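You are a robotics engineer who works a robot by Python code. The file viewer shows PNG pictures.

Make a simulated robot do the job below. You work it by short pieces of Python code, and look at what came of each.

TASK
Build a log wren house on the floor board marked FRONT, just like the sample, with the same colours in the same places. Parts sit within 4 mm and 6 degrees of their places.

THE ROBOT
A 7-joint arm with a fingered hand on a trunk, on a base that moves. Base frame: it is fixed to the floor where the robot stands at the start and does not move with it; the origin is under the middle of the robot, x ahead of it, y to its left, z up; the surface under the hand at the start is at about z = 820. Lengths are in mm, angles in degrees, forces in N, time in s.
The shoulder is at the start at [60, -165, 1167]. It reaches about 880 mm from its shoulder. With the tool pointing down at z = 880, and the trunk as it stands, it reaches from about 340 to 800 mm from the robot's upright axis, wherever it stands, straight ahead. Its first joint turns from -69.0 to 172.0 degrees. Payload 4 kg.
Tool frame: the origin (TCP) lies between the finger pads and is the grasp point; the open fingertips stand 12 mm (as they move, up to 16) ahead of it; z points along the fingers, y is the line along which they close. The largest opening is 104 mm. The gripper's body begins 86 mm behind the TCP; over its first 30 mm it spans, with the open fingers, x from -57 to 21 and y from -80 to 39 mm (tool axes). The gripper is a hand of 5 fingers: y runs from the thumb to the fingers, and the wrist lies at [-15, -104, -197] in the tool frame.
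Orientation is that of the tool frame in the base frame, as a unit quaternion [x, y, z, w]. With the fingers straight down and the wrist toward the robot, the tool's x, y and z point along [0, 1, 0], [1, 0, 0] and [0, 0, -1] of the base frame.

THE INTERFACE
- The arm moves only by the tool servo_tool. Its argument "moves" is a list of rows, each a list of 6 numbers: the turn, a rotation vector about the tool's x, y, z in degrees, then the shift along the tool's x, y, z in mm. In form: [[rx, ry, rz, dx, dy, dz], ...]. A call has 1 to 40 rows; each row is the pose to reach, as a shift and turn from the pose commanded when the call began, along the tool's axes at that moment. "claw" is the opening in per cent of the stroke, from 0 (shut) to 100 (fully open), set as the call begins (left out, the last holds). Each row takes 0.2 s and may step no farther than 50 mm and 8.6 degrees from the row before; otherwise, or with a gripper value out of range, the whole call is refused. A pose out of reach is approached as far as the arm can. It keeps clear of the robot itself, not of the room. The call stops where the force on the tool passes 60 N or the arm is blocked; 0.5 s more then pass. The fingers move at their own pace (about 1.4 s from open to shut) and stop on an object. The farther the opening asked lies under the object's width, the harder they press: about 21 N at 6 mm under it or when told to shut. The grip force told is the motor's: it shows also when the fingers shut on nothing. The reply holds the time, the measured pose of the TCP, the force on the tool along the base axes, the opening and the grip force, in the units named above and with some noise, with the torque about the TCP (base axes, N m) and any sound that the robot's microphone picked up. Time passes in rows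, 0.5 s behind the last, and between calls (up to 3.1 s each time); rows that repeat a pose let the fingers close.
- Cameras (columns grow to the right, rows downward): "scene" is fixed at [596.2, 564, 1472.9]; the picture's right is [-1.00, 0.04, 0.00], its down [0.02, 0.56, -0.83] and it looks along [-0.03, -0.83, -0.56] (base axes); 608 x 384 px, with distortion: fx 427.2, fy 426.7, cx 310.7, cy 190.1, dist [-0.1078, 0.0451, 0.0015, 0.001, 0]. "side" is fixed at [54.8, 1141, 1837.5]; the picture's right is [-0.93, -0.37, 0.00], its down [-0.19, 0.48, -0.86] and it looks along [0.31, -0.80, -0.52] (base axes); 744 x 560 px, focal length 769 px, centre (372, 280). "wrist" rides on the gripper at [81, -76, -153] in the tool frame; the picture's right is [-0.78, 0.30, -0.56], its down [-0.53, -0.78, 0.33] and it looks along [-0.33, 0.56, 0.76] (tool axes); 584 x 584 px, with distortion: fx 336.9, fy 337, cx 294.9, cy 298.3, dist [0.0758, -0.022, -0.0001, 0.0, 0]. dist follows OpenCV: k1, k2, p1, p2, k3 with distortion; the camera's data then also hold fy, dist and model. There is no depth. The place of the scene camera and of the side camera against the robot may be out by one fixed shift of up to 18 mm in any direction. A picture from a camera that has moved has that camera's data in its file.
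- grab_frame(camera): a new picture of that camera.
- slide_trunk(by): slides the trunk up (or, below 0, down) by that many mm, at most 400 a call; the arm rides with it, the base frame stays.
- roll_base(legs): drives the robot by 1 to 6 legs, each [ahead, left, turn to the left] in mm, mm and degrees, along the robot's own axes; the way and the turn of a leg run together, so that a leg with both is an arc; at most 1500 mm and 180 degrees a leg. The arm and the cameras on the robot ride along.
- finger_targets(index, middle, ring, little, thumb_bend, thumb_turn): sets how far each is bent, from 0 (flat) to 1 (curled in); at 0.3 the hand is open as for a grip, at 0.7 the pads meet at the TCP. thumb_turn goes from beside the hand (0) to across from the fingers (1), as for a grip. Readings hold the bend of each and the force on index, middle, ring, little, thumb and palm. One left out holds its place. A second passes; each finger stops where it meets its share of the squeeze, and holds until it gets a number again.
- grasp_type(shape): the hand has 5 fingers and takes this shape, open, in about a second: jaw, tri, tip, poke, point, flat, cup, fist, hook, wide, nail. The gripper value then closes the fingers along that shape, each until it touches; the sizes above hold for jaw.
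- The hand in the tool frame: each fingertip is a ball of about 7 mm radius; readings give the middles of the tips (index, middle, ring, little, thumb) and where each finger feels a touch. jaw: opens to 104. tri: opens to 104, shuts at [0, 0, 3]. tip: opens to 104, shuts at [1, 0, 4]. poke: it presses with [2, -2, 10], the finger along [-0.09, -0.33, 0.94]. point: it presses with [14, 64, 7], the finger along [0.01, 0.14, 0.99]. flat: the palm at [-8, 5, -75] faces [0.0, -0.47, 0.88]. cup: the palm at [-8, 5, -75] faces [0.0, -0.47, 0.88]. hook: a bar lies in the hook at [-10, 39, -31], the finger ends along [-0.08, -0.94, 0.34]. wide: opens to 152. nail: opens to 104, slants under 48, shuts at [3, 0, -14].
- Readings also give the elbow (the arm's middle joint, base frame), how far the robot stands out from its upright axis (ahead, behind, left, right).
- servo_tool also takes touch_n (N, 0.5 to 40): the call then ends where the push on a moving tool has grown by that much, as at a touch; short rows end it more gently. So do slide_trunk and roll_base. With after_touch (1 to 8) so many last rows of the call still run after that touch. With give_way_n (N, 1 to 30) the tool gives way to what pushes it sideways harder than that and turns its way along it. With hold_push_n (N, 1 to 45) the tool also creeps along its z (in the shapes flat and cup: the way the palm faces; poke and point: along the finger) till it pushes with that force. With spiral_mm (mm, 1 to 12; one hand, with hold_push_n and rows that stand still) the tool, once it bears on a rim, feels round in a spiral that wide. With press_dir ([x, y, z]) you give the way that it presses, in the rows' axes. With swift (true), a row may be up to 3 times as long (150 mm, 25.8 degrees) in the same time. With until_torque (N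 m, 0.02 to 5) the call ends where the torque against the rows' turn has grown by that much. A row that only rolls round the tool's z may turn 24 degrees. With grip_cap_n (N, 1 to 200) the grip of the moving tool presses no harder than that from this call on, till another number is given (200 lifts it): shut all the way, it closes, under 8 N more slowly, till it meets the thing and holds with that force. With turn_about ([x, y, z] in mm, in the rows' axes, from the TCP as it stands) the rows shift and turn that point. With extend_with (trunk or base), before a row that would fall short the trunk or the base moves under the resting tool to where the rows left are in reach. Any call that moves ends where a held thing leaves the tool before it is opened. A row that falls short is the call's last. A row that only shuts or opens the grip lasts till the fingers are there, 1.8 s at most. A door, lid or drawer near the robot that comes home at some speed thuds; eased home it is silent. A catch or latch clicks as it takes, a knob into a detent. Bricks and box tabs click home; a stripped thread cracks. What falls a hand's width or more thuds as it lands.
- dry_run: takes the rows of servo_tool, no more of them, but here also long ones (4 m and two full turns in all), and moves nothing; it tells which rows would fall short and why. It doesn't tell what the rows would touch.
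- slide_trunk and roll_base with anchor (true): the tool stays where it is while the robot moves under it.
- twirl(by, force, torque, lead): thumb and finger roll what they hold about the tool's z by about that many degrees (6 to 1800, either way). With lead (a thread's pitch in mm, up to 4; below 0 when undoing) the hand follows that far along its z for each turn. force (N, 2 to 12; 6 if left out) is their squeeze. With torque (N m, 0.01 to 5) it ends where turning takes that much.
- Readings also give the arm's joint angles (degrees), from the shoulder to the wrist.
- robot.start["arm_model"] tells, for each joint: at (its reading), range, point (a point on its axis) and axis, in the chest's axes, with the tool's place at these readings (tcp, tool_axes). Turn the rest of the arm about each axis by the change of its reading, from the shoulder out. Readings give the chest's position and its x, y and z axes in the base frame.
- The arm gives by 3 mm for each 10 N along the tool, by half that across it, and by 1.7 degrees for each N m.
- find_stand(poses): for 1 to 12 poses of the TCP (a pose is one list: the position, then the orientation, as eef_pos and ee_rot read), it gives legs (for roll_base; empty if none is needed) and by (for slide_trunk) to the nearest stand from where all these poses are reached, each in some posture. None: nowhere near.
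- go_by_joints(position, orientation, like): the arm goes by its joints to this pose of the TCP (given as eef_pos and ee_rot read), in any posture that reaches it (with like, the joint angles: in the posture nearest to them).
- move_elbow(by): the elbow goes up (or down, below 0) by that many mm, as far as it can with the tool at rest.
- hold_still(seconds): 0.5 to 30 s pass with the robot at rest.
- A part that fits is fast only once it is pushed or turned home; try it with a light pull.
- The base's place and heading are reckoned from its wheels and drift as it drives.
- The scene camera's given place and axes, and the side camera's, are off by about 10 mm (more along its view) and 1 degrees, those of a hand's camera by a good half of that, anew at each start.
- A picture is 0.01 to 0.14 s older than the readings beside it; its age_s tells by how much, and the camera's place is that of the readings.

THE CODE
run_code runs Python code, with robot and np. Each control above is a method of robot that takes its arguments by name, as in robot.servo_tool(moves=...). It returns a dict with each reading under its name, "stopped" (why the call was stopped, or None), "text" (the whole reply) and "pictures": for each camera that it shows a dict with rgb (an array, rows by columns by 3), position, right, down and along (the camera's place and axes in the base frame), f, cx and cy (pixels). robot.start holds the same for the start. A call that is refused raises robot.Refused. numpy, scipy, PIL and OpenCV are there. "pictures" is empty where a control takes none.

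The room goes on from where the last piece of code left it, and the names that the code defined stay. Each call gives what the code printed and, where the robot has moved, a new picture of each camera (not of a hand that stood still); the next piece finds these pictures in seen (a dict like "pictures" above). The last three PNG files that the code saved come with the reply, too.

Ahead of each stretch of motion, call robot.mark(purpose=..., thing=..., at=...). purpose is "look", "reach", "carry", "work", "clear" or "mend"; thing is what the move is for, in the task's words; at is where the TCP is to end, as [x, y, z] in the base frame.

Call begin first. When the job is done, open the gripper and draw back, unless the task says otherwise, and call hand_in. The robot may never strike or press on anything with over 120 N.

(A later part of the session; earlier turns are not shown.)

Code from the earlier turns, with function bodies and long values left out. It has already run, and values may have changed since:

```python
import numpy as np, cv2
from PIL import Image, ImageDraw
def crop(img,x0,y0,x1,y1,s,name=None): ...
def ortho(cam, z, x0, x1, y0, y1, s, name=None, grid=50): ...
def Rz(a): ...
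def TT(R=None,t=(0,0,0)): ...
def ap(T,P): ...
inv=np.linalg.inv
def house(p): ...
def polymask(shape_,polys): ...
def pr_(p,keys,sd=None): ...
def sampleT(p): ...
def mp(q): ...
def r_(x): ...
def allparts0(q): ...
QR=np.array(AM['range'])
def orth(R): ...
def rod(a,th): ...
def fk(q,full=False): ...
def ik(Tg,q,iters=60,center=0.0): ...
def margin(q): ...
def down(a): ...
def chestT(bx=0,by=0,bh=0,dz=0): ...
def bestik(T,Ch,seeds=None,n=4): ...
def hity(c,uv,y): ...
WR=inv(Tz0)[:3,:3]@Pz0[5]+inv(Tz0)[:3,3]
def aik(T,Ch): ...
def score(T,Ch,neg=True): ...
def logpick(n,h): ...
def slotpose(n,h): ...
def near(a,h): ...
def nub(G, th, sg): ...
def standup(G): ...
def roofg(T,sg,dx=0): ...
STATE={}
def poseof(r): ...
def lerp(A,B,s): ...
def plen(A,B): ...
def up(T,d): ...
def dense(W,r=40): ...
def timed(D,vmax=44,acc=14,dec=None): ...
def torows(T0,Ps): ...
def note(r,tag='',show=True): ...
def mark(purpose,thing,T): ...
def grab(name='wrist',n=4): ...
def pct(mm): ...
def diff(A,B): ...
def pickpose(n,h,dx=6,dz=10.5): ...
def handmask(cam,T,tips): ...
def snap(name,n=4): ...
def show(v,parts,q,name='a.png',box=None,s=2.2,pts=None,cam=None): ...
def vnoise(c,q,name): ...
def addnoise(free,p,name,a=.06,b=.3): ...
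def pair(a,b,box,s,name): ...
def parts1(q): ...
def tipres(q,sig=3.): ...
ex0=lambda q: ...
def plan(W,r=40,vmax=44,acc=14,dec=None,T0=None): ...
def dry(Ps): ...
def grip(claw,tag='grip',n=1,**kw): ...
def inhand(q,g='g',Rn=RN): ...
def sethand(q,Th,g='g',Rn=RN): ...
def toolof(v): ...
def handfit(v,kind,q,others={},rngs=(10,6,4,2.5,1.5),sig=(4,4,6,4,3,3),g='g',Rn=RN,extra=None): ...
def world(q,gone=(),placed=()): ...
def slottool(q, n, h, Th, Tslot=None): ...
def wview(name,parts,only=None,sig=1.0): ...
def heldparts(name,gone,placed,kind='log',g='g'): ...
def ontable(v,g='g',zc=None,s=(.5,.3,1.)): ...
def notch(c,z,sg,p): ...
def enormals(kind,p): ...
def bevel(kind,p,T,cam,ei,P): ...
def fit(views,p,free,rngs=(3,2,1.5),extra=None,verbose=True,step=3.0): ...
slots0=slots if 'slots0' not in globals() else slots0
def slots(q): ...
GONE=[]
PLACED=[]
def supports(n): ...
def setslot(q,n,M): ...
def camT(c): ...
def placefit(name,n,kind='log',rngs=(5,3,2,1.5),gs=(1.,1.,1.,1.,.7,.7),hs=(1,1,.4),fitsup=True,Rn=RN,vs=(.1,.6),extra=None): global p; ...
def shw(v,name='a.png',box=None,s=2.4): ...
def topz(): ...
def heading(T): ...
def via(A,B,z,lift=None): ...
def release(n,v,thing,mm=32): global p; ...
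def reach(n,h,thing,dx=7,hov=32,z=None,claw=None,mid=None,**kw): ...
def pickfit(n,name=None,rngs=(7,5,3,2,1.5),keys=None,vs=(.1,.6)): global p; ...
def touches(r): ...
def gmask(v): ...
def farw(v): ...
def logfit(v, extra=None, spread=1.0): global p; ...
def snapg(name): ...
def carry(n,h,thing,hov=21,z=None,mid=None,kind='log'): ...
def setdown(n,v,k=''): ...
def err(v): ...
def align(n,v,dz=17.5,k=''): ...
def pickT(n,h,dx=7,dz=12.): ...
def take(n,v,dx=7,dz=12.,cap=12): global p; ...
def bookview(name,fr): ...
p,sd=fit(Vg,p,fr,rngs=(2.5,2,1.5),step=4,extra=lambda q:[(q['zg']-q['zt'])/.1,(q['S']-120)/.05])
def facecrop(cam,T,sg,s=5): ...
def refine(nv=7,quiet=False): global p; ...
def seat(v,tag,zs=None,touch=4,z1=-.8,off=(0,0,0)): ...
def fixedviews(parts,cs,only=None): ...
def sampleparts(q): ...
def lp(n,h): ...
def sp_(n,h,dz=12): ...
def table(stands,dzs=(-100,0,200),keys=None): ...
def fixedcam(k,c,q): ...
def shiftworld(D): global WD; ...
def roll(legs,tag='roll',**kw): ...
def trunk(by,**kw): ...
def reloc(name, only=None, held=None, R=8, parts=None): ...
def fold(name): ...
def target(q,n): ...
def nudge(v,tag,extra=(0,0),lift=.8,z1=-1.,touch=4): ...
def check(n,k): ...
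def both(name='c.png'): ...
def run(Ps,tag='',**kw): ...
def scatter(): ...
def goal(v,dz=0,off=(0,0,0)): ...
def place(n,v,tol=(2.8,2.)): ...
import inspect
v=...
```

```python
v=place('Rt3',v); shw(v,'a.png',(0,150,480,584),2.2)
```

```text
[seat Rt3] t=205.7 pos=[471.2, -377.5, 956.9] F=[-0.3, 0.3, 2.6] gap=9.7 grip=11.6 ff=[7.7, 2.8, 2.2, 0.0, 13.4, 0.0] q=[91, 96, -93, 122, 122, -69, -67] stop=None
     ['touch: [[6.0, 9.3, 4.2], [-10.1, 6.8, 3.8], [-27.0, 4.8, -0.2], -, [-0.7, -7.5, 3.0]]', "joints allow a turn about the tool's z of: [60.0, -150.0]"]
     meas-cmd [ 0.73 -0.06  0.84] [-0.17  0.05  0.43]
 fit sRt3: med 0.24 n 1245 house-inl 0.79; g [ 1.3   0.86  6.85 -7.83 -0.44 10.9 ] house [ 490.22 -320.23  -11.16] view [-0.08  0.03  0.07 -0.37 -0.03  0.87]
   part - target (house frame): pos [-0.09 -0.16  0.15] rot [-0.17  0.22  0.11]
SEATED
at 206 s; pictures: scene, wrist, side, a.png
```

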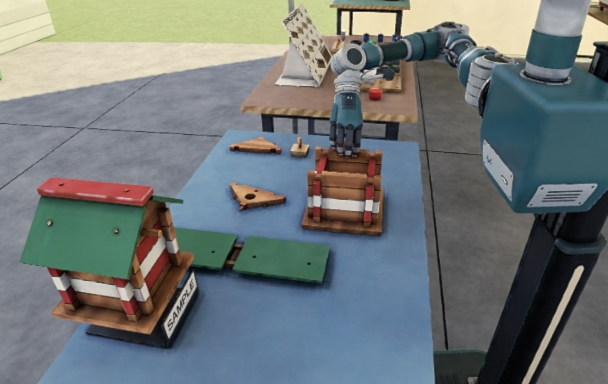

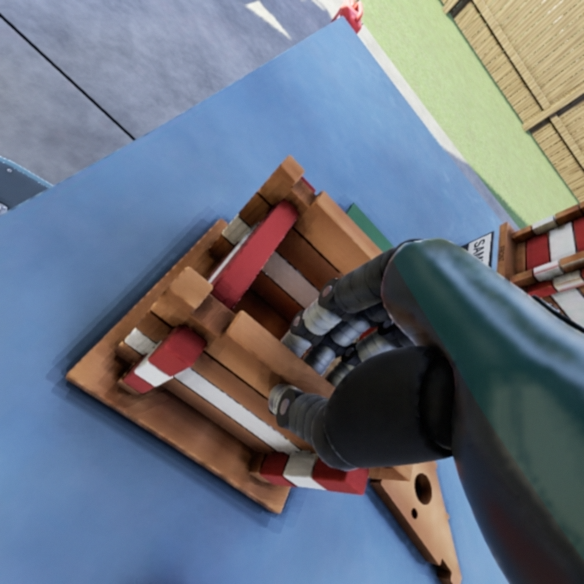

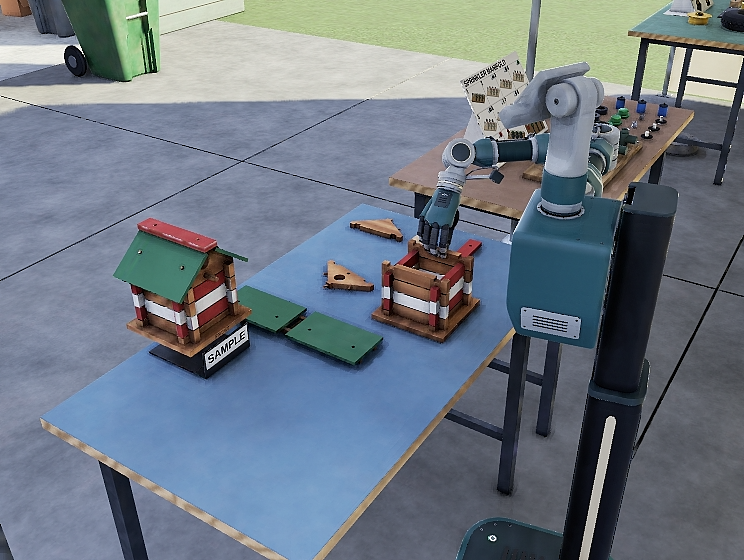

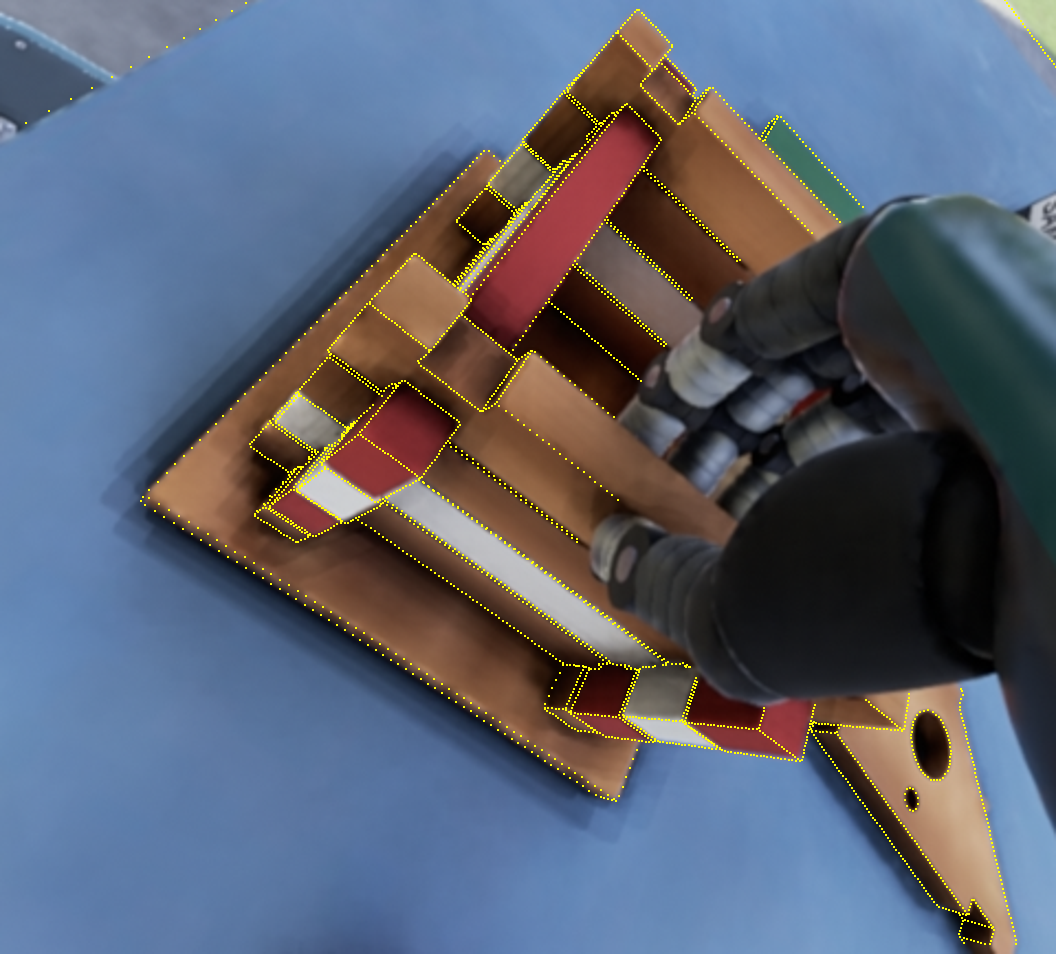

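```python
release('Rt3',v,'brown log',32)
print(STATE['r']['text'])
print(QR)
print({k:round(float(p[k]),2) for k in p if k[:2] in('tb','tL','tW','tT','gF','gB','bl','ro','ca') or k in('zt','zf','ch','nw','nd','gL','ge','ga','gn','gh','eh','er','ph','pr','bL','bT','W','H','S','rL','rW','rT','rh','hr','cL','cW','cT','fL','fW','fT')})
print([k for k in p if not k[-2:-1]=='_' and not k[-1].isdigit()])
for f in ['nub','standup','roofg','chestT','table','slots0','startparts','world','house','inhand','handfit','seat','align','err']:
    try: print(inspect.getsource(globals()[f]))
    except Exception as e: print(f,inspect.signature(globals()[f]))
```

```text
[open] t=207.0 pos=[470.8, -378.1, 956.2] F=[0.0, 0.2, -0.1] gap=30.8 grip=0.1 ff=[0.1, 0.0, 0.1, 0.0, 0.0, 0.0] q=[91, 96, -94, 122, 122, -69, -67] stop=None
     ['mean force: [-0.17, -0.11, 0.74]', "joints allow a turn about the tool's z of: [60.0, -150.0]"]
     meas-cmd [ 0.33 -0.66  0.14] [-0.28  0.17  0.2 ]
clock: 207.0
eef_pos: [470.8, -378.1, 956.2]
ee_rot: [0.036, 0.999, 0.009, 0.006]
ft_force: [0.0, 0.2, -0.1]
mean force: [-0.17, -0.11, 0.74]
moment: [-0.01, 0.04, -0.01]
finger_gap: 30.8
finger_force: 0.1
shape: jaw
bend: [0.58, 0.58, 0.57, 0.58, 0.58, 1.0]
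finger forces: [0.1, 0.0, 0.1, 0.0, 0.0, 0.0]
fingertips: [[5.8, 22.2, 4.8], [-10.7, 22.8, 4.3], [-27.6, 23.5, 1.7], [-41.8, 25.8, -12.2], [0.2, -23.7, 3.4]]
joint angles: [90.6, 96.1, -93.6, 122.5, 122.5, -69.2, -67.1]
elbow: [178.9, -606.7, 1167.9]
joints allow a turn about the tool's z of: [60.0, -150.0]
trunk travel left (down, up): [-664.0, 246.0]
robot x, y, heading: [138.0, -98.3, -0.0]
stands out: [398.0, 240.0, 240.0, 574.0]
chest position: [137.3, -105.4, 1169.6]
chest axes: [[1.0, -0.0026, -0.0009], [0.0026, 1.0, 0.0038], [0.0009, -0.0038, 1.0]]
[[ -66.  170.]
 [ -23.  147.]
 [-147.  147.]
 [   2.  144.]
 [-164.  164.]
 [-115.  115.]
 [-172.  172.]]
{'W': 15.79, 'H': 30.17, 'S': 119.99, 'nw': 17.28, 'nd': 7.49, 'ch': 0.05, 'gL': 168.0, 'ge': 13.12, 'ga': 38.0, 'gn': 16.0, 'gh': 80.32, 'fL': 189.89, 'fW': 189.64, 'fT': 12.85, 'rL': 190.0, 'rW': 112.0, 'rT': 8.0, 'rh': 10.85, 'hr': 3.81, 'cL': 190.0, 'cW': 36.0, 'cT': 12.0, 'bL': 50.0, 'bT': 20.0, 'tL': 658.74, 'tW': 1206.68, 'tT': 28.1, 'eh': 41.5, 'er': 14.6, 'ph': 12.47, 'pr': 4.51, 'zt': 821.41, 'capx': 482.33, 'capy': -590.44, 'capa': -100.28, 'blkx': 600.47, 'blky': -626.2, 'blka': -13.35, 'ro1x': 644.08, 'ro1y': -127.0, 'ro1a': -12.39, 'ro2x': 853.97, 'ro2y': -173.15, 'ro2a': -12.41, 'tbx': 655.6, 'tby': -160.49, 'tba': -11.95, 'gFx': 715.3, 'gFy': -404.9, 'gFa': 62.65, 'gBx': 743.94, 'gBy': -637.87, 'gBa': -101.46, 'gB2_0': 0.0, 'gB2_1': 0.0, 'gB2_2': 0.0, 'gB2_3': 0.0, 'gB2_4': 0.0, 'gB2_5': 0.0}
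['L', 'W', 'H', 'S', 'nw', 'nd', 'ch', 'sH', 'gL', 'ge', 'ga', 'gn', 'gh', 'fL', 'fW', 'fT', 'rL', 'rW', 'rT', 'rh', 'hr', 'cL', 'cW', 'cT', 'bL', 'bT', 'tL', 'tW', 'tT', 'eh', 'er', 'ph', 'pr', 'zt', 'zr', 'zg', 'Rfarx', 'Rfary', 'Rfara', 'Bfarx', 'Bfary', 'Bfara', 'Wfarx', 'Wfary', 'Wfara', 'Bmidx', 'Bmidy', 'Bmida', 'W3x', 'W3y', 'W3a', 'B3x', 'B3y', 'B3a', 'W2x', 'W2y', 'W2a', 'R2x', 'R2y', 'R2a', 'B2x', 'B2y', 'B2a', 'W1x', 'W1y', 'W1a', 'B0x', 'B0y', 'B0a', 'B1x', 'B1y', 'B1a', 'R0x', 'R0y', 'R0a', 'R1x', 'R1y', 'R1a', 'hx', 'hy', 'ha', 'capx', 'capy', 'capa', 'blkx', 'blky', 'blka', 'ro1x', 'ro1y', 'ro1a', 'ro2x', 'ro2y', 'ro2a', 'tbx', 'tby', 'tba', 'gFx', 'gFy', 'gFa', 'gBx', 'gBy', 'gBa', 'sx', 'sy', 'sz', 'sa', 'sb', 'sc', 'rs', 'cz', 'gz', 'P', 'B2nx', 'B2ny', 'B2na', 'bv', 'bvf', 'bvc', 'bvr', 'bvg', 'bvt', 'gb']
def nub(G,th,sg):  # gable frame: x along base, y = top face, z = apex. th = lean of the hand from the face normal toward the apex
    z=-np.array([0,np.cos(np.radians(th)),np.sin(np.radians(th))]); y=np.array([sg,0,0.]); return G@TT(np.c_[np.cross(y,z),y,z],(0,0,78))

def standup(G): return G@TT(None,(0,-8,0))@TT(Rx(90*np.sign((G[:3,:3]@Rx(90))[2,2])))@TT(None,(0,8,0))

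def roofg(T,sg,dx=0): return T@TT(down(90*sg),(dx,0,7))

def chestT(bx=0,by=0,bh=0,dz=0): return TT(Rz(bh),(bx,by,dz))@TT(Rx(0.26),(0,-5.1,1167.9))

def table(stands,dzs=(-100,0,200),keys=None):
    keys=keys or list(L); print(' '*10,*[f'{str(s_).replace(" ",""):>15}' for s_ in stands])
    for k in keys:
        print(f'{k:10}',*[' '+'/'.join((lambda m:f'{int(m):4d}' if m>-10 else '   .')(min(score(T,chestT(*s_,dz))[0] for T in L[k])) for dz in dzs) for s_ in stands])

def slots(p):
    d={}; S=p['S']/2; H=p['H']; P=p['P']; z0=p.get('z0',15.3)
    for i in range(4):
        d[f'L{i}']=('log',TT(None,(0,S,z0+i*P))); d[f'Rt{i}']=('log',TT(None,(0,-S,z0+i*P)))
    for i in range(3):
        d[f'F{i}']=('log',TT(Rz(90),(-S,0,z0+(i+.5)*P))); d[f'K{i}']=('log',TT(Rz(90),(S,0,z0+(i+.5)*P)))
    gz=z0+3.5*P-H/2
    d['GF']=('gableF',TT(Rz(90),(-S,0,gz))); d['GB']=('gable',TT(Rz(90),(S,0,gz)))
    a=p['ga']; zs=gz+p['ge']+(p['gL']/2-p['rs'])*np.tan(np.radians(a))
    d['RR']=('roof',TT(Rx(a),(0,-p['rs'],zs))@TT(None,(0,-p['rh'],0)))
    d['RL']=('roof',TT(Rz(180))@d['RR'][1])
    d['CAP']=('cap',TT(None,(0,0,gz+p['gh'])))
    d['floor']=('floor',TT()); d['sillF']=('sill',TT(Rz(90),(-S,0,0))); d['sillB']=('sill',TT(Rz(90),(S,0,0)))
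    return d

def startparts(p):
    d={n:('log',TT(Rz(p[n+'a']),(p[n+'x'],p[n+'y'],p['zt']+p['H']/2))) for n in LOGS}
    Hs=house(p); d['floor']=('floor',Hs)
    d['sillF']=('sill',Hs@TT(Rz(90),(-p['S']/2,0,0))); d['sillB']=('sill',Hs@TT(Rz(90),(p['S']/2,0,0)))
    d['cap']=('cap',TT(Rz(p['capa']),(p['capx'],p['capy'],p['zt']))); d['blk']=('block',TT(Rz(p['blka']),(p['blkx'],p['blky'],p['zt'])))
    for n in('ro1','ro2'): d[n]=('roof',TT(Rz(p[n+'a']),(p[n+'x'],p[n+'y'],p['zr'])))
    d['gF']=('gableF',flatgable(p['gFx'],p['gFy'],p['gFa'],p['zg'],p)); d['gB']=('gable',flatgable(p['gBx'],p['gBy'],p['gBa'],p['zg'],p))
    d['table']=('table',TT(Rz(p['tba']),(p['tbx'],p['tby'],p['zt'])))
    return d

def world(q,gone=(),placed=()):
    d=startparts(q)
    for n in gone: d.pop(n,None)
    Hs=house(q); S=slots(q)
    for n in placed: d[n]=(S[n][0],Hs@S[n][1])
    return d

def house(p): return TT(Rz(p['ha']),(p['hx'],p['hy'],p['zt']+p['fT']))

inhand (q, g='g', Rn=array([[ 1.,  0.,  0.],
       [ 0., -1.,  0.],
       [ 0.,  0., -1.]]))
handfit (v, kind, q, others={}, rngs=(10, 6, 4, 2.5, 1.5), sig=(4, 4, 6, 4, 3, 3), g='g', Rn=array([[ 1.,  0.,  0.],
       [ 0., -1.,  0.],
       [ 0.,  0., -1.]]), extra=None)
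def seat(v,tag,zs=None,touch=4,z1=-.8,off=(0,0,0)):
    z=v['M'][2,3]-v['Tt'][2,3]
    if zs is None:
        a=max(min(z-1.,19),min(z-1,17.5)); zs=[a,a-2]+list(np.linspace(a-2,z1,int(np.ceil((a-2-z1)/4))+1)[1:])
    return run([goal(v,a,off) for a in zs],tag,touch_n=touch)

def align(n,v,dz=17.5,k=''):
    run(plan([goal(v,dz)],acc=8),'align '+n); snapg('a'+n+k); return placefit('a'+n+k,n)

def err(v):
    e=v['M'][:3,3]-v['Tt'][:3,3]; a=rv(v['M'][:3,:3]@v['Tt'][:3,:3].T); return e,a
at 207 s; pictures: scene, wrist, side
```

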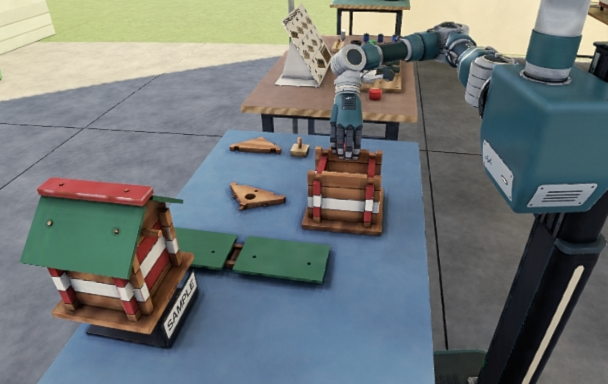

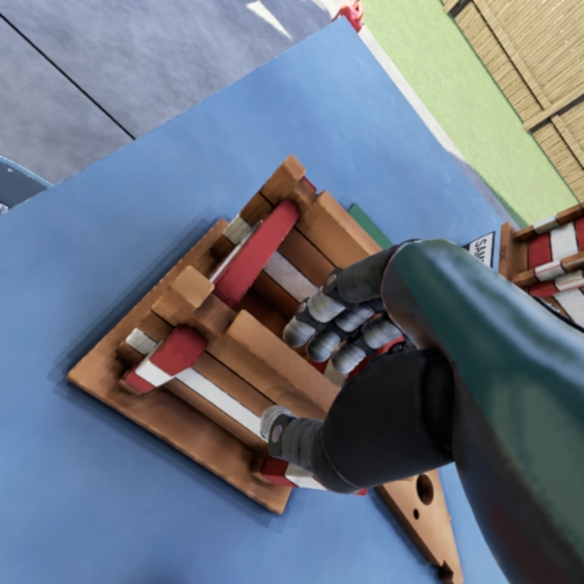

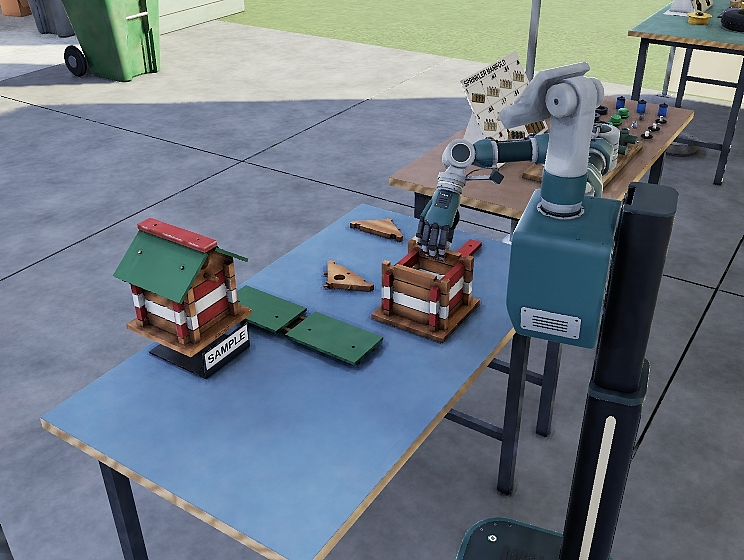

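```python
cs=fixedcam('cs',grab('scene',6),p) if 'cs0' in p else None
print([k for k in p if k.endswith('0') and '_' not in k])
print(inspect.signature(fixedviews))
fv=fixedviews() if len(inspect.signature(fixedviews).parameters)==0 else None
print(type(fv), fv[0].keys() if fv else None)
```

```text
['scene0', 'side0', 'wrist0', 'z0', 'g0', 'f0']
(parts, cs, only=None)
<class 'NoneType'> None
at 207 s; pictures: none, as the robot has not moved
```

```python
cS=fixedcam('scene',grab('scene',6),p); cD=fixedcam('side',grab('side',6),p)
x0,x1,y0,y1,s=-500,1400,-2000,700,.45
ims=[]
for c in (cD,):
  for z in (0,821):
    im=ortho(c,z,x0,x1,y0,y1,s,grid=200); d=ImageDraw.Draw(im)
    f=lambda P:((y1-P[1])*s,(x1-P[0])*s)
    Tt=TT(Rz(p['tba']),(p['tbx'],p['tby'],0)); C=ap(Tt,[(a*p['tL']/2,b*p['tW']/2,0) for a,b in[(-1,-1),(1,-1),(1,1),(-1,1),(-1,-1)]])
    d.line([f(P) for P in C],fill=(255,0,0),width=2)
    d.line([f((138+240*np.cos(a),-98+240*np.sin(a))) for a in np.linspace(0,6.3,40)],fill=(0,255,255),width=1)
    ims.append(im)
ims[0].save('a.png'); ims[1].save('b.png'); print(C.round())
crop(cD.img,400,60,744,560,2.6,'c.png')
```

```text
[[ 208. -683.    0.]
 [ 853. -819.    0.]
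 [1103.  362.    0.]
 [ 458.  498.    0.]
 [ 208. -683.    0.]]
at 207 s; pictures: a.png, b.png, c.png
```

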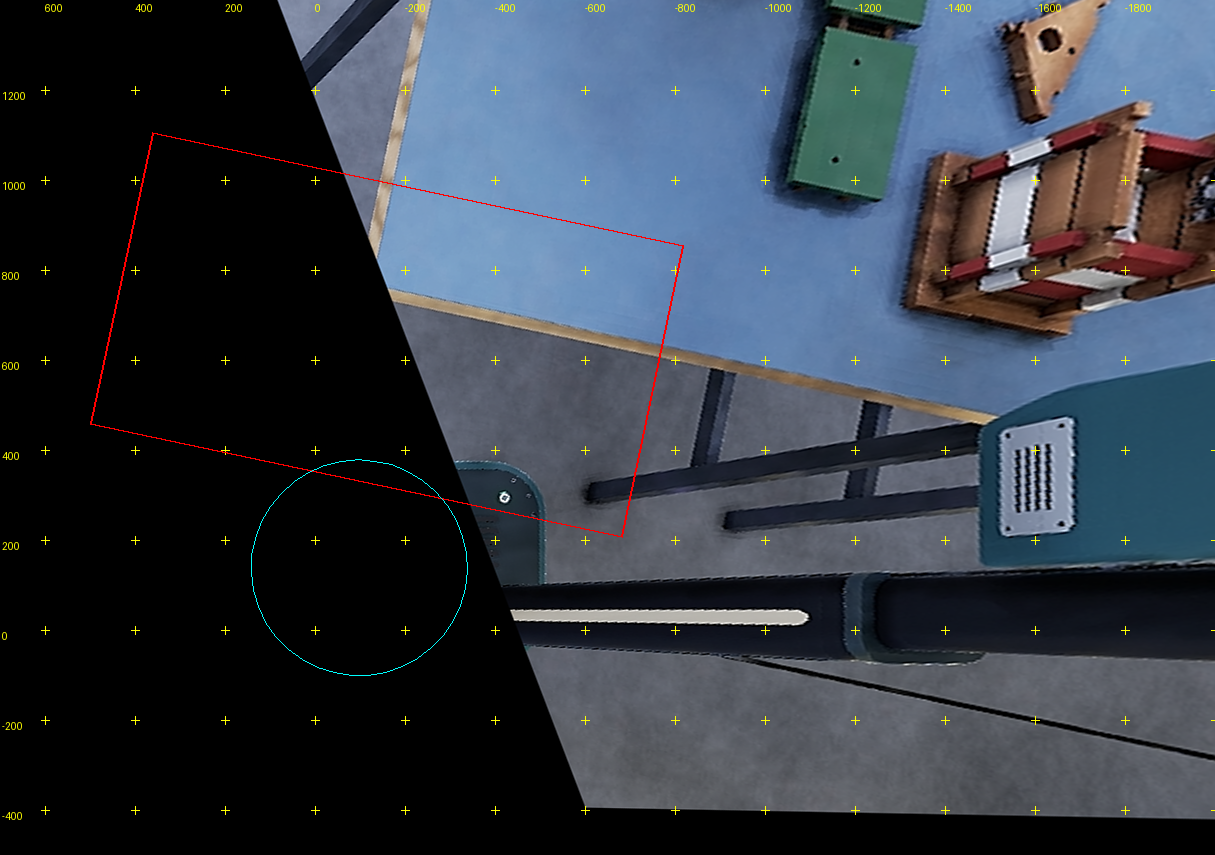

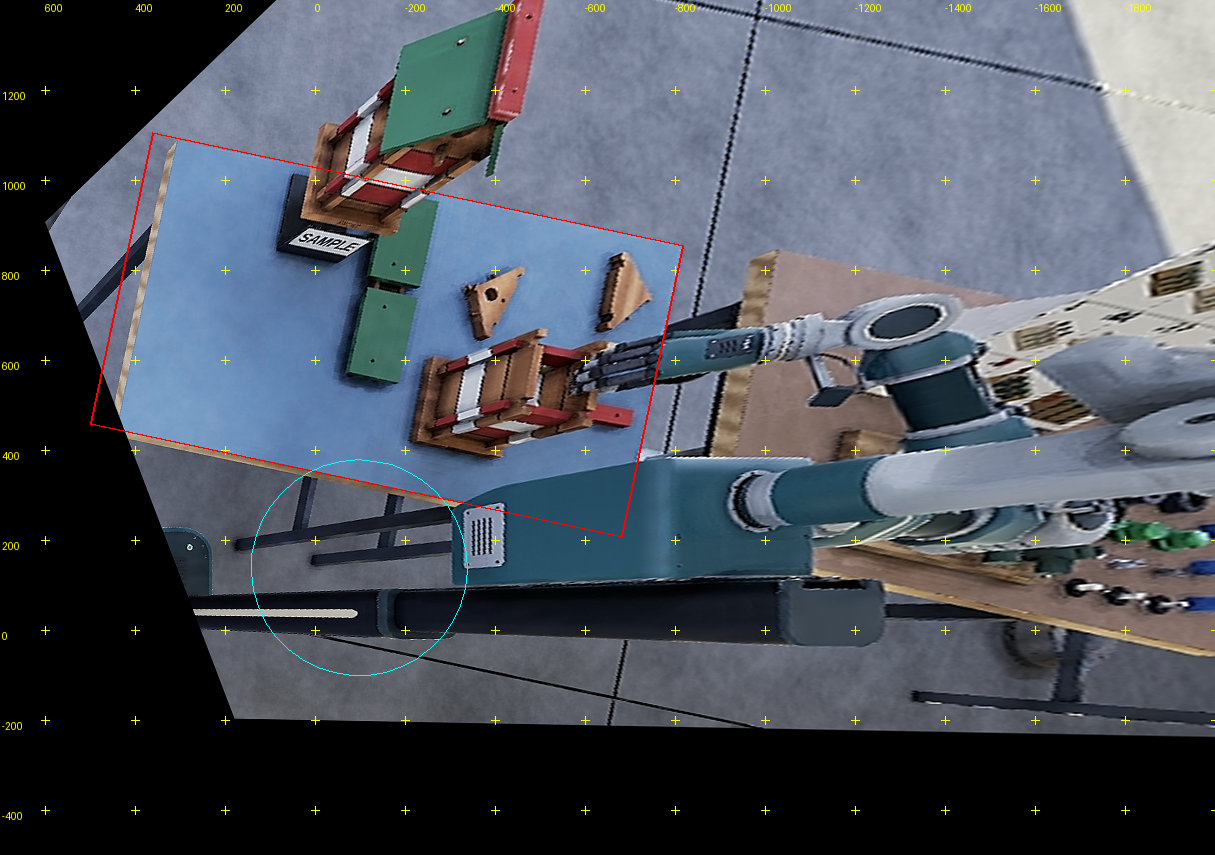

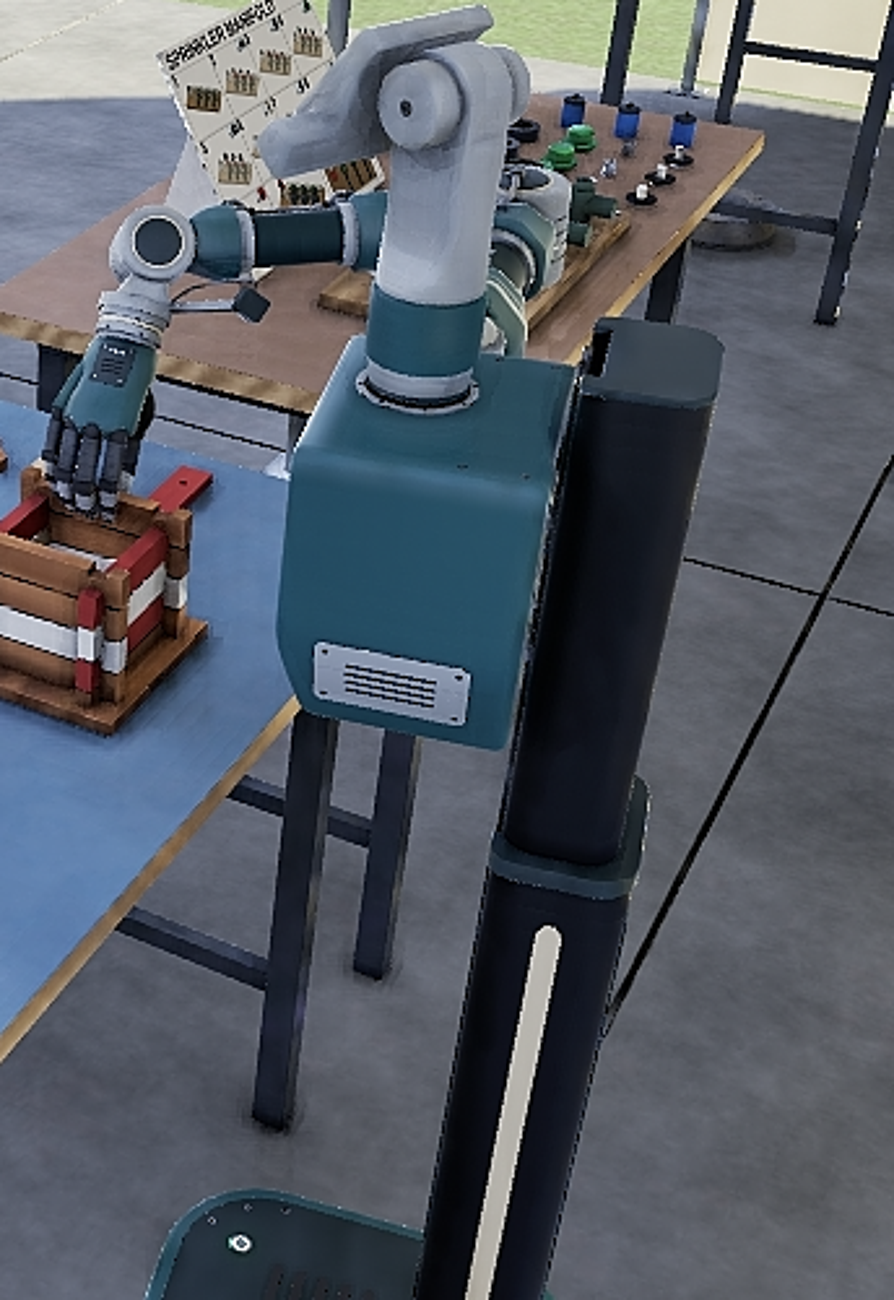

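```python
import time
def score2(T,Ch):
    Q,el,d=aik(T,Ch)
    if len(Q)==0: return -min(abs(d-660),abs(d-240))-5,None
    m=np.minimum(Q-QR[:,0],QR[:,1]-Q); m[:,3]=np.minimum(m[:,3],Q[:,3]-12); m=m.min(1)
    Ci=inv(Ch); elc=ap(Ci,el); w=ap(Ci@T,WR)
    def dbox(P): return np.linalg.norm(np.maximum(np.maximum(np.array([-110,-110,-190])-P,P-np.array([100,110,450])),0),axis=-1)
    cl=np.min([dbox(elc*(1-s)+w*s) for s in(0,.33,.66,1)],0); cl=np.minimum(cl,dbox(ap(Ci@T,(81,-76,-153)))+20)
    ok=(el[:,2]>930)&(Q[:,0]>-20)&(cl>70)&(Q[:,5]<0)&(Q[:,2]<20)
    m=np.where(ok,m,-99); i=m.argmax(); return m[i],Q[i]
W0=world(p,GONE,PLACED); GF0=W0['gF'][1]; GB0=W0['gB'][1]; Hs=house(p)
print(GF0.round(2)); print(GB0.round(2))
GFs=Hs@slots0(p)['GF'][1]; GBs=Hs@slots0(p)['GB'][1]; print(GFs.round(2))
for G,n in((GF0,'gF'),(GB0,'gB')):
    for sg in(1,-1): T=nub(G,15,sg); print(n,sg,heading(T).round(1),'x·apex',(T[:3,0]@G[:3,2]).round(2),T[:3,3].round())
```

```text
[[  -0.89    0.      0.46  715.3 ]
 [   0.46    0.      0.89 -404.9 ]
 [   0.      1.      0.    829.24]
 [   0.      0.      0.      1.  ]]
[[   0.98    0.     -0.2   743.94]
 [  -0.2     0.     -0.98 -637.87]
 [   0.      1.      0.    829.24]
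 [   0.      0.      0.      1.  ]]
[[   0.19   -0.98    0.    431.36]
 [   0.98    0.19    0.   -308.62]
 [   0.      0.      1.    947.18]
 [   0.      0.      0.      1.  ]]
gF 1 152.7 x·apex -0.97 [ 751. -336.  829.]
gF -1 -27.3 x·apex 0.97 [ 751. -336.  829.]
gB 1 -11.5 x·apex -0.97 [ 728. -714.  829.]
gB -1 168.5 x·apex 0.97 [ 728. -714.  829.]
at 207 s; pictures: none, as the robot has not moved
```

```python
SL={k:Hs@v_[1] for k,v_ in slots0(p).items()}
L={}
for th in(15,):
    L['gBpick']=[nub(GB0,th,1),up(nub(GB0,th,1),50)]
    L['gBput']=[nub(GBs,th,1),up(nub(GBs,th,1),40),nub(GBs,th+20,1)]
    L['gFpick']=[nub(GF0,th,1),up(nub(GF0,th,1),50)]
    L['gFput']=[nub(GFs,th,1),up(nub(GFs,th,1),40),nub(GFs,th+20,1)]
L['gFpickU']=[nub(GF0,25,-1),up(nub(GF0,25,-1),50)]
L['gFputU']=[nub(GFs,25,-1),up(nub(GFs,25,-1),40),nub(GFs,45,-1)]
L['ro2pick']=[roofg(W0['ro2'][1],1,-25),up(roofg(W0['ro2'][1],1,-25),50)]
L['RRput']=[roofg(SL['RR'],1,-25),roofg(SL['RR']@TT(None,(0,0,40)),1,-25)]
L['ro1pick']=[roofg(W0['ro1'][1],-1),up(roofg(W0['ro1'][1],-1),50)]
L['RLput']=[roofg(SL['RL'],-1),roofg(SL['RL']@TT(None,(0,0,40)),-1)]
L['cappick']=[TT(down(-10),(p['capx'],p['capy'],830))]
L['cappick2']=[TT(down(170),(p['capx'],p['capy'],830))]
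L['capput']=[up(SL['CAP']@TT(down(90)),8),up(SL['CAP']@TT(down(90)),50)]
def legok(bx,by,bh):
    Ti=inv(TT(Rz(bh),(bx,by,0)))
    for P in[(305,-625,0),(245,-930,0),(545,410,0)]:
        q=ap(Ti,P)
        if np.linalg.norm(np.maximum(abs(q[:2])-240,0))<60: return False
    C=ap(TT(Rz(bh),(bx,by,0)),[(100,-110,0),(100,110,0)]); return (ap(inv(Hs),C)[:,0]<-125).all() or by>50
ST=[(bx,by,bh,dz) for bx in range(-200,301,50) for by in range(-550,151,50) for bh in(-30,0,30) for dz in(-100,0,100,200) if legok(bx,by,bh)]
t0=time.time(); print(len(ST))
SC={k:np.array([min(score2(T,chestT(*s_))[0] for T in L[k]) for s_ in ST]) for k in list(L)[:6]}
print(time.time()-t0)
def best(keys,n=6,cond=None):
    m=np.min([SC[k] for k in keys],0); idx=[i for i in np.argsort(-m) if cond is None or cond(ST[i])][:n]
    print(keys,[(ST[i],int(m[i])) for i in idx])
for k in SC: best([k])
best(['gBpick','gBput']); best(['gFpick','gFput']); best(['gFpickU','gFputU']); best(['gBpick','gFpick']); best(['gBput','gFput']); best(['gBput','gFpickU'])
```

```text
1504
8.329535484313965
['gBpick'] [((200, -200, 0, 0), 62), ((150, -250, 0, 0), 62), ((150, -250, 0, -100), 61), ((200, -250, 0, 100), 61), ((100, -300, 0, -100), 60), ((0, -450, 30, 0), 60)]
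['gBput'] [((-200, -100, 0, 100), 61), ((-200, -500, 30, 200), 61), ((-200, -50, 0, 0), 60), ((-200, -50, 0, -100), 59), ((-150, -100, 0, 200), 59), ((-200, -150, 0, 100), 58)]
['gFpick'] [((250, -100, 30, 200), 32), ((250, -50, 30, 200), 28), ((200, -300, 30, 100), 27), ((250, -100, 30, 100), 25), ((200, -250, 30, 100), 25), ((200, -200, 30, 100), 25)]
['gFput'] [((-150, 100, -30, -100), 55), ((-200, 0, -30, 0), 54), ((-200, 50, -30, 0), 53), ((-200, 0, -30, -100), 52), ((-200, 50, -30, -100), 52), ((-100, 150, -30, -100), 52)]
['gFpickU'] [((200, 100, 30, 200), 59), ((100, 100, 30, 100), 57), ((150, 50, 30, 200), 57), ((200, 150, 30, 200), 57), ((200, 50, 30, 200), 54), ((150, 100, 30, 100), 52)]
['gFputU'] [((-150, 150, 0, 200), 40), ((-200, 150, 0, 200), 38), ((-200, 100, 0, 200), 37), ((-150, 100, 0, 200), 36), ((-50, 150, -30, 200), 36), ((-200, 150, 0, 100), 36)]
['gBpick', 'gBput'] [((-50, -500, 0, -100), 35), ((0, -500, 0, 100), 34), ((-100, -550, 30, 0), 33), ((-100, -550, 30, -100), 33), ((-50, -450, 0, -100), 31), ((-50, -500, 0, 0), 30)]
['gFpick', 'gFput'] [((300, 100, 0, 100), 18), ((300, 0, 0, 200), 15), ((300, 50, 0, 100), 12), ((250, 50, 0, 100), 10), ((300, 50, 0, 200), 6), ((300, 100, 0, 0), 6)]
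['gFpickU', 'gFputU'] [((100, 150, 30, 200), 12), ((50, -400, 30, -100), 11), ((50, -350, 30, 0), 11), ((50, -400, 30, 0), 10), ((100, -350, 30, 100), 10), ((100, -350, 30, 0), 9)]
['gBpick', 'gFpick'] [((200, -300, 30, 100), 27), ((200, -250, 30, 100), 25), ((200, -200, 30, 100), 25), ((250, -250, 0, 100), 23), ((250, -200, 0, 100), 23), ((250, -150, 0, 100), 23)]
['gBput', 'gFput'] [((-200, -550, 30, 200), 48), ((-200, -350, 0, 200), 44), ((-200, 50, 0, 0), 43), ((-50, 150, -30, -100), 43), ((-200, -100, 0, 200), 43), ((-200, 50, 0, -100), 43)]
['gBput', 'gFpickU'] [((150, 150, -30, -100), 38), ((200, 150, 0, 200), 37), ((150, 100, 0, 200), 36), ((200, 100, 0, 200), 35), ((200, 150, -30, 0), 35), ((200, 150, -30, -100), 34)]
at 207 s; pictures: none, as the robot has not moved
```

```python
L['perch']=[TT(down(20),(p['blkx'],p['blky'],870)),TT(down(20),(721,-394,860))]
for k in list(L)[6:]: SC[k]=np.array([min(score2(T,chestT(*s_))[0] for T in L[k]) for s_ in ST])
for k in list(L)[6:]: best([k],4)
best(['ro2pick','RRput']); best(['ro1pick','RLput']); best(['cappick','capput'])
best(['ro2pick','RRput','ro1pick','RLput']); best(['ro2pick','RRput','ro1pick','RLput','cappick','capput']); best(['ro1pick','RLput','cappick','capput'])
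best(['gFput','ro1pick','RLput']); best(['gFput','ro2pick']); best(['gFpick','gFput','ro2pick']);best(['gFpick','gBput']); best(['perch','gBpick','gBput'])
def tab(stands,keys=None):
    keys=keys or list(L); print(' '*9,*[f'{str(s_).replace(" ",""):>18}' for s_ in stands])
    for k in keys: print(f'{k:9}',*[f'{min(score2(T,chestT(*s_))[0] for T in L[k]):18.0f}' for s_ in stands])
tab([(138,-98,0,0),(138,-98,0,200),(0,-500,0,100),(0,-450,0,0),(300,50,0,150),(250,-200,0,100),(0,-100,0,100),(-100,-100,0,200)])
```

```text
['ro2pick'] [((200, -250, 30, 100), 62), ((250, -100, 30, 200), 61), ((200, -200, 30, 100), 61), ((200, -150, 30, 100), 60)]
['RRput'] [((-200, -550, 30, 100), 59), ((-200, -500, 30, 100), 59), ((-150, -500, 30, 200), 56), ((-150, -450, 30, 200), 55)]
['ro1pick'] [((0, 150, 30, 200), 30), ((-50, 150, 30, 100), 28), ((50, 150, 0, 200), 27), ((-50, 100, 30, 100), 27)]
['RLput'] [((-50, 100, 30, 200), 51), ((-50, 150, 30, 200), 49), ((-50, 50, 30, 200), 48), ((-100, 150, 30, 200), 44)]
['cappick'] [((0, -150, 0, 200), 65), ((-150, -300, 0, 100), 65), ((50, -100, 0, 200), 65), ((200, -50, -30, 200), 65)]
['cappick2'] [((50, -400, 30, 100), 35), ((0, -450, 30, 100), 34), ((150, -350, 30, 100), 33), ((200, -300, 0, 100), 32)]
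['capput'] [((-150, -450, 30, 200), 62), ((-150, -500, 30, 200), 62), ((-100, -550, 30, 200), 60), ((-150, -400, 30, 200), 59)]
['perch'] [((100, -150, 0, 100), 63), ((50, -150, 0, 0), 62), ((150, -200, 0, 200), 62), ((150, -150, 0, 200), 60)]
['ro2pick', 'RRput'] [((250, -50, -30, 0), 18), ((200, -100, 0, 0), 18), ((250, -100, -30, 0), 17), ((150, -50, 0, 0), 17), ((250, -50, 0, 100), 16), ((150, -100, 0, 0), 16)]
['ro1pick', 'RLput'] [((0, 150, 30, 200), 30), ((-50, 150, 30, 100), 28), ((50, 150, 0, 200), 27), ((-50, 100, 30, 100), 27), ((0, 100, 30, 200), 26), ((50, 100, 0, 200), 26)]
['cappick', 'capput'] [((-150, -500, 30, 200), 60), ((-150, -450, 30, 200), 60), ((-150, -400, 30, 200), 59), ((-150, -350, 30, 200), 58), ((-150, -300, 30, 200), 57), ((-100, -300, 0, 200), 55)]
['ro2pick', 'RRput', 'ro1pick', 'RLput'] [((50, -300, 30, -100), 7), ((50, -50, 30, -100), 7), ((150, -150, 0, -100), 7), ((250, 0, -30, -100), 7), ((150, -100, 0, -100), 6), ((200, -50, -30, -100), 6)]
['ro2pick', 'RRput', 'ro1pick', 'RLput', 'cappick', 'capput'] [((50, -50, 30, -100), 7), ((150, -150, 0, -100), 7), ((250, 0, -30, -100), 7), ((150, -100, 0, -100), 6), ((200, -50, -30, -100), 6), ((150, -50, 0, -100), 6)]
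['ro1pick', 'RLput', 'cappick', 'capput'] [((50, 100, 0, 100), 23), ((-50, 0, 30, 100), 23), ((50, 50, 0, 200), 22), ((-50, -50, 30, 100), 22), ((0, 50, 0, 100), 22), ((-50, -100, 30, 100), 22)]
['gFput', 'ro1pick', 'RLput'] [((50, 150, 0, 200), 27), ((50, 100, 0, 200), 26), ((-50, 150, 30, 100), 25), ((0, 100, 0, 100), 25), ((0, 150, 0, 100), 24), ((50, 150, 0, 100), 24)]
['gFput', 'ro2pick'] [((300, 50, 0, 200), 21), ((300, 100, 0, 100), 21), ((250, 100, 0, 200), 21), ((300, 100, 0, 200), 20), ((250, 50, 0, 200), 20), ((300, 150, -30, -100), 19)]
['gFpick', 'gFput', 'ro2pick'] [((300, 100, 0, 100), 18), ((300, 0, 0, 200), 15), ((300, 50, 0, 100), 12), ((250, 50, 0, 100), 10), ((300, 50, 0, 200), 6), ((300, 100, 0, 0), 6)]
['gFpick', 'gBput'] [((300, 100, 0, 100), 18), ((300, 0, 0, 200), 15), ((200, 0, 30, 100), 14), ((300, 50, 0, 100), 13), ((250, 50, 0, 100), 13), ((200, 50, 30, 100), 13)]
['perch', 'gBpick', 'gBput'] [((-100, -550, 30, -100), 28), ((0, -450, 0, 100), 27), ((-100, -500, 30, 0), 27), ((0, -500, 0, -100), 27), ((-100, -500, 30, -100), 26), ((-50, -400, 0, -100), 26)]
               (138,-98,0,0)    (138,-98,0,200)     (0,-500,0,100)       (0,-450,0,0)     (300,50,0,150)   (250,-200,0,100)     (0,-100,0,100)  (-100,-100,0,200)
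gBpick                    -9                -81                 38                 48                -99                 60               -128               -236
gBput                    -41                 13                 35                 23                 18               -103                 20                 48
gFpick                   -41               -110               -262               -222                 23                 23               -200               -327
gFput                   -123                  1                 23                 10                 17               -117                -15                 26
gFpickU                   29                 41               -154               -102                 38                 22                -26               -158
gFputU                  -123                -99                -12                 -7                -61                -99                  4                 22
ro2pick                   26                -51               -232               -190                 58                 47               -141               -268
RRput                     14                 -4                 32                 25                 11                 12                 28                 26
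ro1pick                    4                  8               -249               -193                  7                  4                -25               -150
RLput                     17                 23                -12                  3                -39                  3                 36                 40
cappick                   31                 50                 33                 21                 28                 18                 59                 32
cappick2                   5                  3                 30                 25                 14                 23                -12               -132
capput                    18                 19                 38                 45                 18                -60                 44                 48
perch                     50                 46                 19                 33                 29                 29                 24               -103
at 207 s; pictures: none, as the robot has not moved
```

```python
DZ=(-100,-50,0,80,160,235)
XY=[(bx,by,bh) for bx in range(0,321,40) for by in range(-240,161,40) for bh in(-20,0,20) if legok(bx,by,bh)]
t0=time.time()
S2={k:np.array([[min(score2(T,chestT(*s_,dz))[0] for T in L[k]) for dz in DZ] for s_ in XY]) for k in L}
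print(time.time()-t0)
def best2(keys,n=5):
    m=np.min([S2[k].max(1) for k in keys],0); print(keys)
    for i in np.argsort(-m)[:n]: print('   ',XY[i],int(m[i]),[(DZ[S2[k][i].argmax()],int(S2[k][i].max())) for k in keys])
best2(['gBpick','gBput','gFpick','gFput'])
best2(['gFpick','gFput'])
best2(['gBpick','gBput'])
best2(['gBpick','gBput','gFpickU'])
best2(['ro2pick','RRput','ro1pick','RLput','cappick','capput'])
best2(['gFpick','gFput','ro2pick','RRput'])
best2(['gFput','ro2pick','RRput','ro1pick','RLput','cappick','capput'])
```

```text
20.100131034851074
['gBpick', 'gBput', 'gFpick', 'gFput']
    (160, -80, 20) 11 [(-100, 21), (235, 17), (80, 11), (235, 11)]
    (280, -40, -20) 11 [(-100, 24), (235, 16), (80, 14), (235, 11)]
    (280, 0, 0) 9 [(-100, 10), (235, 20), (160, 22), (160, 9)]
    (200, -120, 20) 8 [(-100, 37), (235, 11), (80, 20), (235, 8)]
    (240, -80, 20) 7 [(-100, 35), (235, 14), (160, 26), (235, 7)]
['gFpick', 'gFput']
    (320, 80, 0) 19 [(160, 20), (160, 19)]
    (280, 80, 0) 16 [(80, 16), (160, 21)]
    (240, 0, 0) 15 [(80, 15), (235, 17)]
    (280, 40, 0) 15 [(80, 17), (160, 15)]
    (320, 80, -20) 14 [(80, 14), (235, 27)]
['gBpick', 'gBput']
    (80, -240, -20) 26 [(-100, 26), (235, 27)]
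    (40, -240, 0) 24 [(-100, 32), (235, 24)]
    (0, -240, 20) 22 [(-100, 28), (235, 22)]
    (120, -200, -20) 21 [(-100, 32), (235, 21)]
    (120, -240, -20) 21 [(-100, 43), (235, 21)]
['gBpick', 'gBput', 'gFpickU']
    (40, -240, 0) 24 [(-100, 32), (235, 24), (-50, 27)]
    (0, -240, 20) 22 [(-100, 28), (235, 22), (0, 32)]
    (80, -160, 0) 20 [(-100, 21), (235, 20), (80, 35)]
    (80, -200, 0) 19 [(-100, 36), (235, 19), (80, 33)]
    (240, -40, 20) 19 [(-100, 23), (235, 19), (235, 41)]
['ro2pick', 'RRput', 'ro1pick', 'RLput', 'cappick', 'capput']
    (120, 0, 0) 14 [(-100, 14), (235, 19), (235, 15), (235, 28), (235, 45), (235, 36)]
    (80, 0, 20) 14 [(-100, 20), (80, 14), (235, 14), (235, 26), (80, 41), (235, 33)]
    (200, 40, -20) 13 [(-100, 25), (160, 16), (235, 13), (235, 25), (80, 64), (235, 37)]
    (120, -40, 0) 13 [(-100, 19), (235, 25), (235, 13), (235, 28), (235, 55), (235, 30)]
    (80, -40, 20) 13 [(-100, 25), (0, 16), (235, 13), (235, 25), (80, 29), (235, 32)]
['gFpick', 'gFput', 'ro2pick', 'RRput']
    (240, 0, 0) 14 [(80, 15), (235, 17), (80, 54), (80, 14)]
    (240, -40, 0) 12 [(80, 16), (235, 12), (80, 56), (80, 17)]
    (280, -40, -20) 11 [(80, 14), (235, 11), (-100, 45), (235, 24)]
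    (240, 40, 0) 11 [(80, 13), (235, 20), (80, 50), (80, 11)]
    (160, -80, 20) 10 [(80, 11), (235, 11), (0, 51), (160, 10)]
['gFput', 'ro2pick', 'RRput', 'ro1pick', 'RLput', 'cappick', 'capput']
    (80, 0, 20) 14 [(235, 22), (-100, 20), (80, 14), (235, 14), (235, 26), (80, 41), (235, 33)]
    (200, 40, -20) 13 [(235, 22), (-100, 25), (160, 16), (235, 13), (235, 25), (80, 64), (235, 37)]
    (120, -40, 0) 12 [(235, 12), (-100, 19), (235, 25), (235, 13), (235, 28), (235, 55), (235, 30)]
    (80, -80, 20) 12 [(235, 12), (-100, 28), (-100, 16), (235, 12), (235, 25), (80, 25), (235, 27)]
    (120, 0, 20) 11 [(160, 11), (-50, 40), (160, 14), (235, 12), (235, 19), (235, 33), (235, 29)]
at 207 s; pictures: none, as the robot has not moved
```

```python
DZ=(-100,-40,0,60,120,180,235)
XY=[(bx,by,bh) for bx in range(100,261,20) for by in range(-120,41,20) for bh in(0,10,20,30) if legok(bx,by,bh)]
KK=['perch','gBpick','gBput','gFpick','gFput','ro2pick','RRput','ro1pick','RLput','cappick','capput']
t0=time.time()
S2={k:np.array([[min(score2(T,chestT(*s_,dz))[0] for T in L[k]) for dz in DZ] for s_ in XY]) for k in KK}
print(time.time()-t0)
best2(KK,8)
best2(KK[:5],8)
best2(KK[:7],5)
```

```text
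26.75575351715088
['perch', 'gBpick', 'gBput', 'gFpick', 'gFput', 'ro2pick', 'RRput', 'ro1pick', 'RLput', 'cappick', 'capput']
    (160, -120, 30) 7 [(120, 34), (-100, 33), (235, 8), (120, 18), (235, 9), (60, 56), (0, 7), (235, 7), (235, 8), (-40, 20), (-100, 14)]
    (160, -80, 20) 7 [(60, 36), (-100, 21), (235, 17), (60, 14), (235, 11), (0, 51), (0, 9), (235, 7), (235, 11), (-40, 17), (-100, 19)]
    (240, -20, 0) 6 [(180, 43), (-100, 10), (180, 12), (120, 15), (235, 15), (60, 54), (60, 15), (235, 6), (235, 7), (60, 34), (-100, 18)]
    (120, -100, 30) 6 [(120, 41), (-100, 11), (180, 10), (0, 7), (235, 11), (0, 49), (0, 11), (235, 6), (235, 14), (0, 22), (-100, 21)]
    (200, -40, 10) 6 [(0, 34), (-100, 10), (180, 11), (60, 13), (235, 9), (60, 54), (120, 15), (235, 6), (235, 9), (60, 25), (-100, 19)]
    (180, -80, 20) 6 [(120, 38), (-100, 28), (180, 8), (60, 15), (235, 11), (60, 55), (180, 9), (235, 6), (235, 8), (-40, 18), (-100, 16)]
    (240, -40, 0) 6 [(180, 49), (-100, 25), (180, 9), (120, 18), (235, 12), (60, 55), (60, 17), (235, 6), (235, 7), (60, 30), (-100, 17)]
    (220, -40, 0) 6 [(180, 47), (-100, 18), (235, 18), (60, 14), (235, 6), (60, 52), (60, 18), (235, 6), (235, 10), (60, 31), (-100, 19)]
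['perch', 'gBpick', 'gBput', 'gFpick', 'gFput']
    (220, -60, 10) 12 [(0, 31), (-100, 31), (235, 15), (120, 20), (235, 12)]
    (260, -20, 10) 12 [(60, 30), (-100, 20), (180, 12), (180, 23), (235, 17)]
    (160, -80, 20) 11 [(60, 36), (-100, 21), (235, 17), (60, 14), (235, 11)]
    (260, -20, 0) 11 [(180, 46), (-100, 19), (180, 11), (120, 20), (235, 13)]
    (260, -60, 0) 11 [(235, 47), (-100, 40), (235, 11), (120, 21), (235, 11)]
    (240, -80, 10) 11 [(120, 32), (-100, 39), (235, 12), (120, 23), (235, 11)]
    (220, -40, 20) 10 [(120, 38), (-100, 16), (180, 12), (120, 21), (235, 10)]
    (240, -20, 0) 10 [(180, 43), (-100, 10), (180, 12), (120, 15), (235, 15)]
['perch', 'gBpick', 'gBput', 'gFpick', 'gFput', 'ro2pick', 'RRput']
    (220, -60, 10) 12 [(0, 31), (-100, 31), (235, 15), (120, 20), (235, 12), (60, 55), (120, 13)]
    (260, -20, 10) 12 [(60, 30), (-100, 20), (180, 12), (180, 23), (235, 17), (120, 60), (120, 12)]
    (260, -20, 0) 11 [(180, 46), (-100, 19), (180, 11), (120, 20), (235, 13), (120, 56), (120, 14)]
    (260, -60, 0) 11 [(235, 47), (-100, 40), (235, 11), (120, 21), (235, 11), (60, 58), (60, 15)]
    (240, -80, 10) 11 [(120, 32), (-100, 39), (235, 12), (120, 23), (235, 11), (120, 60), (120, 11)]
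at 207 s; pictures: none, as the robot has not moved
```

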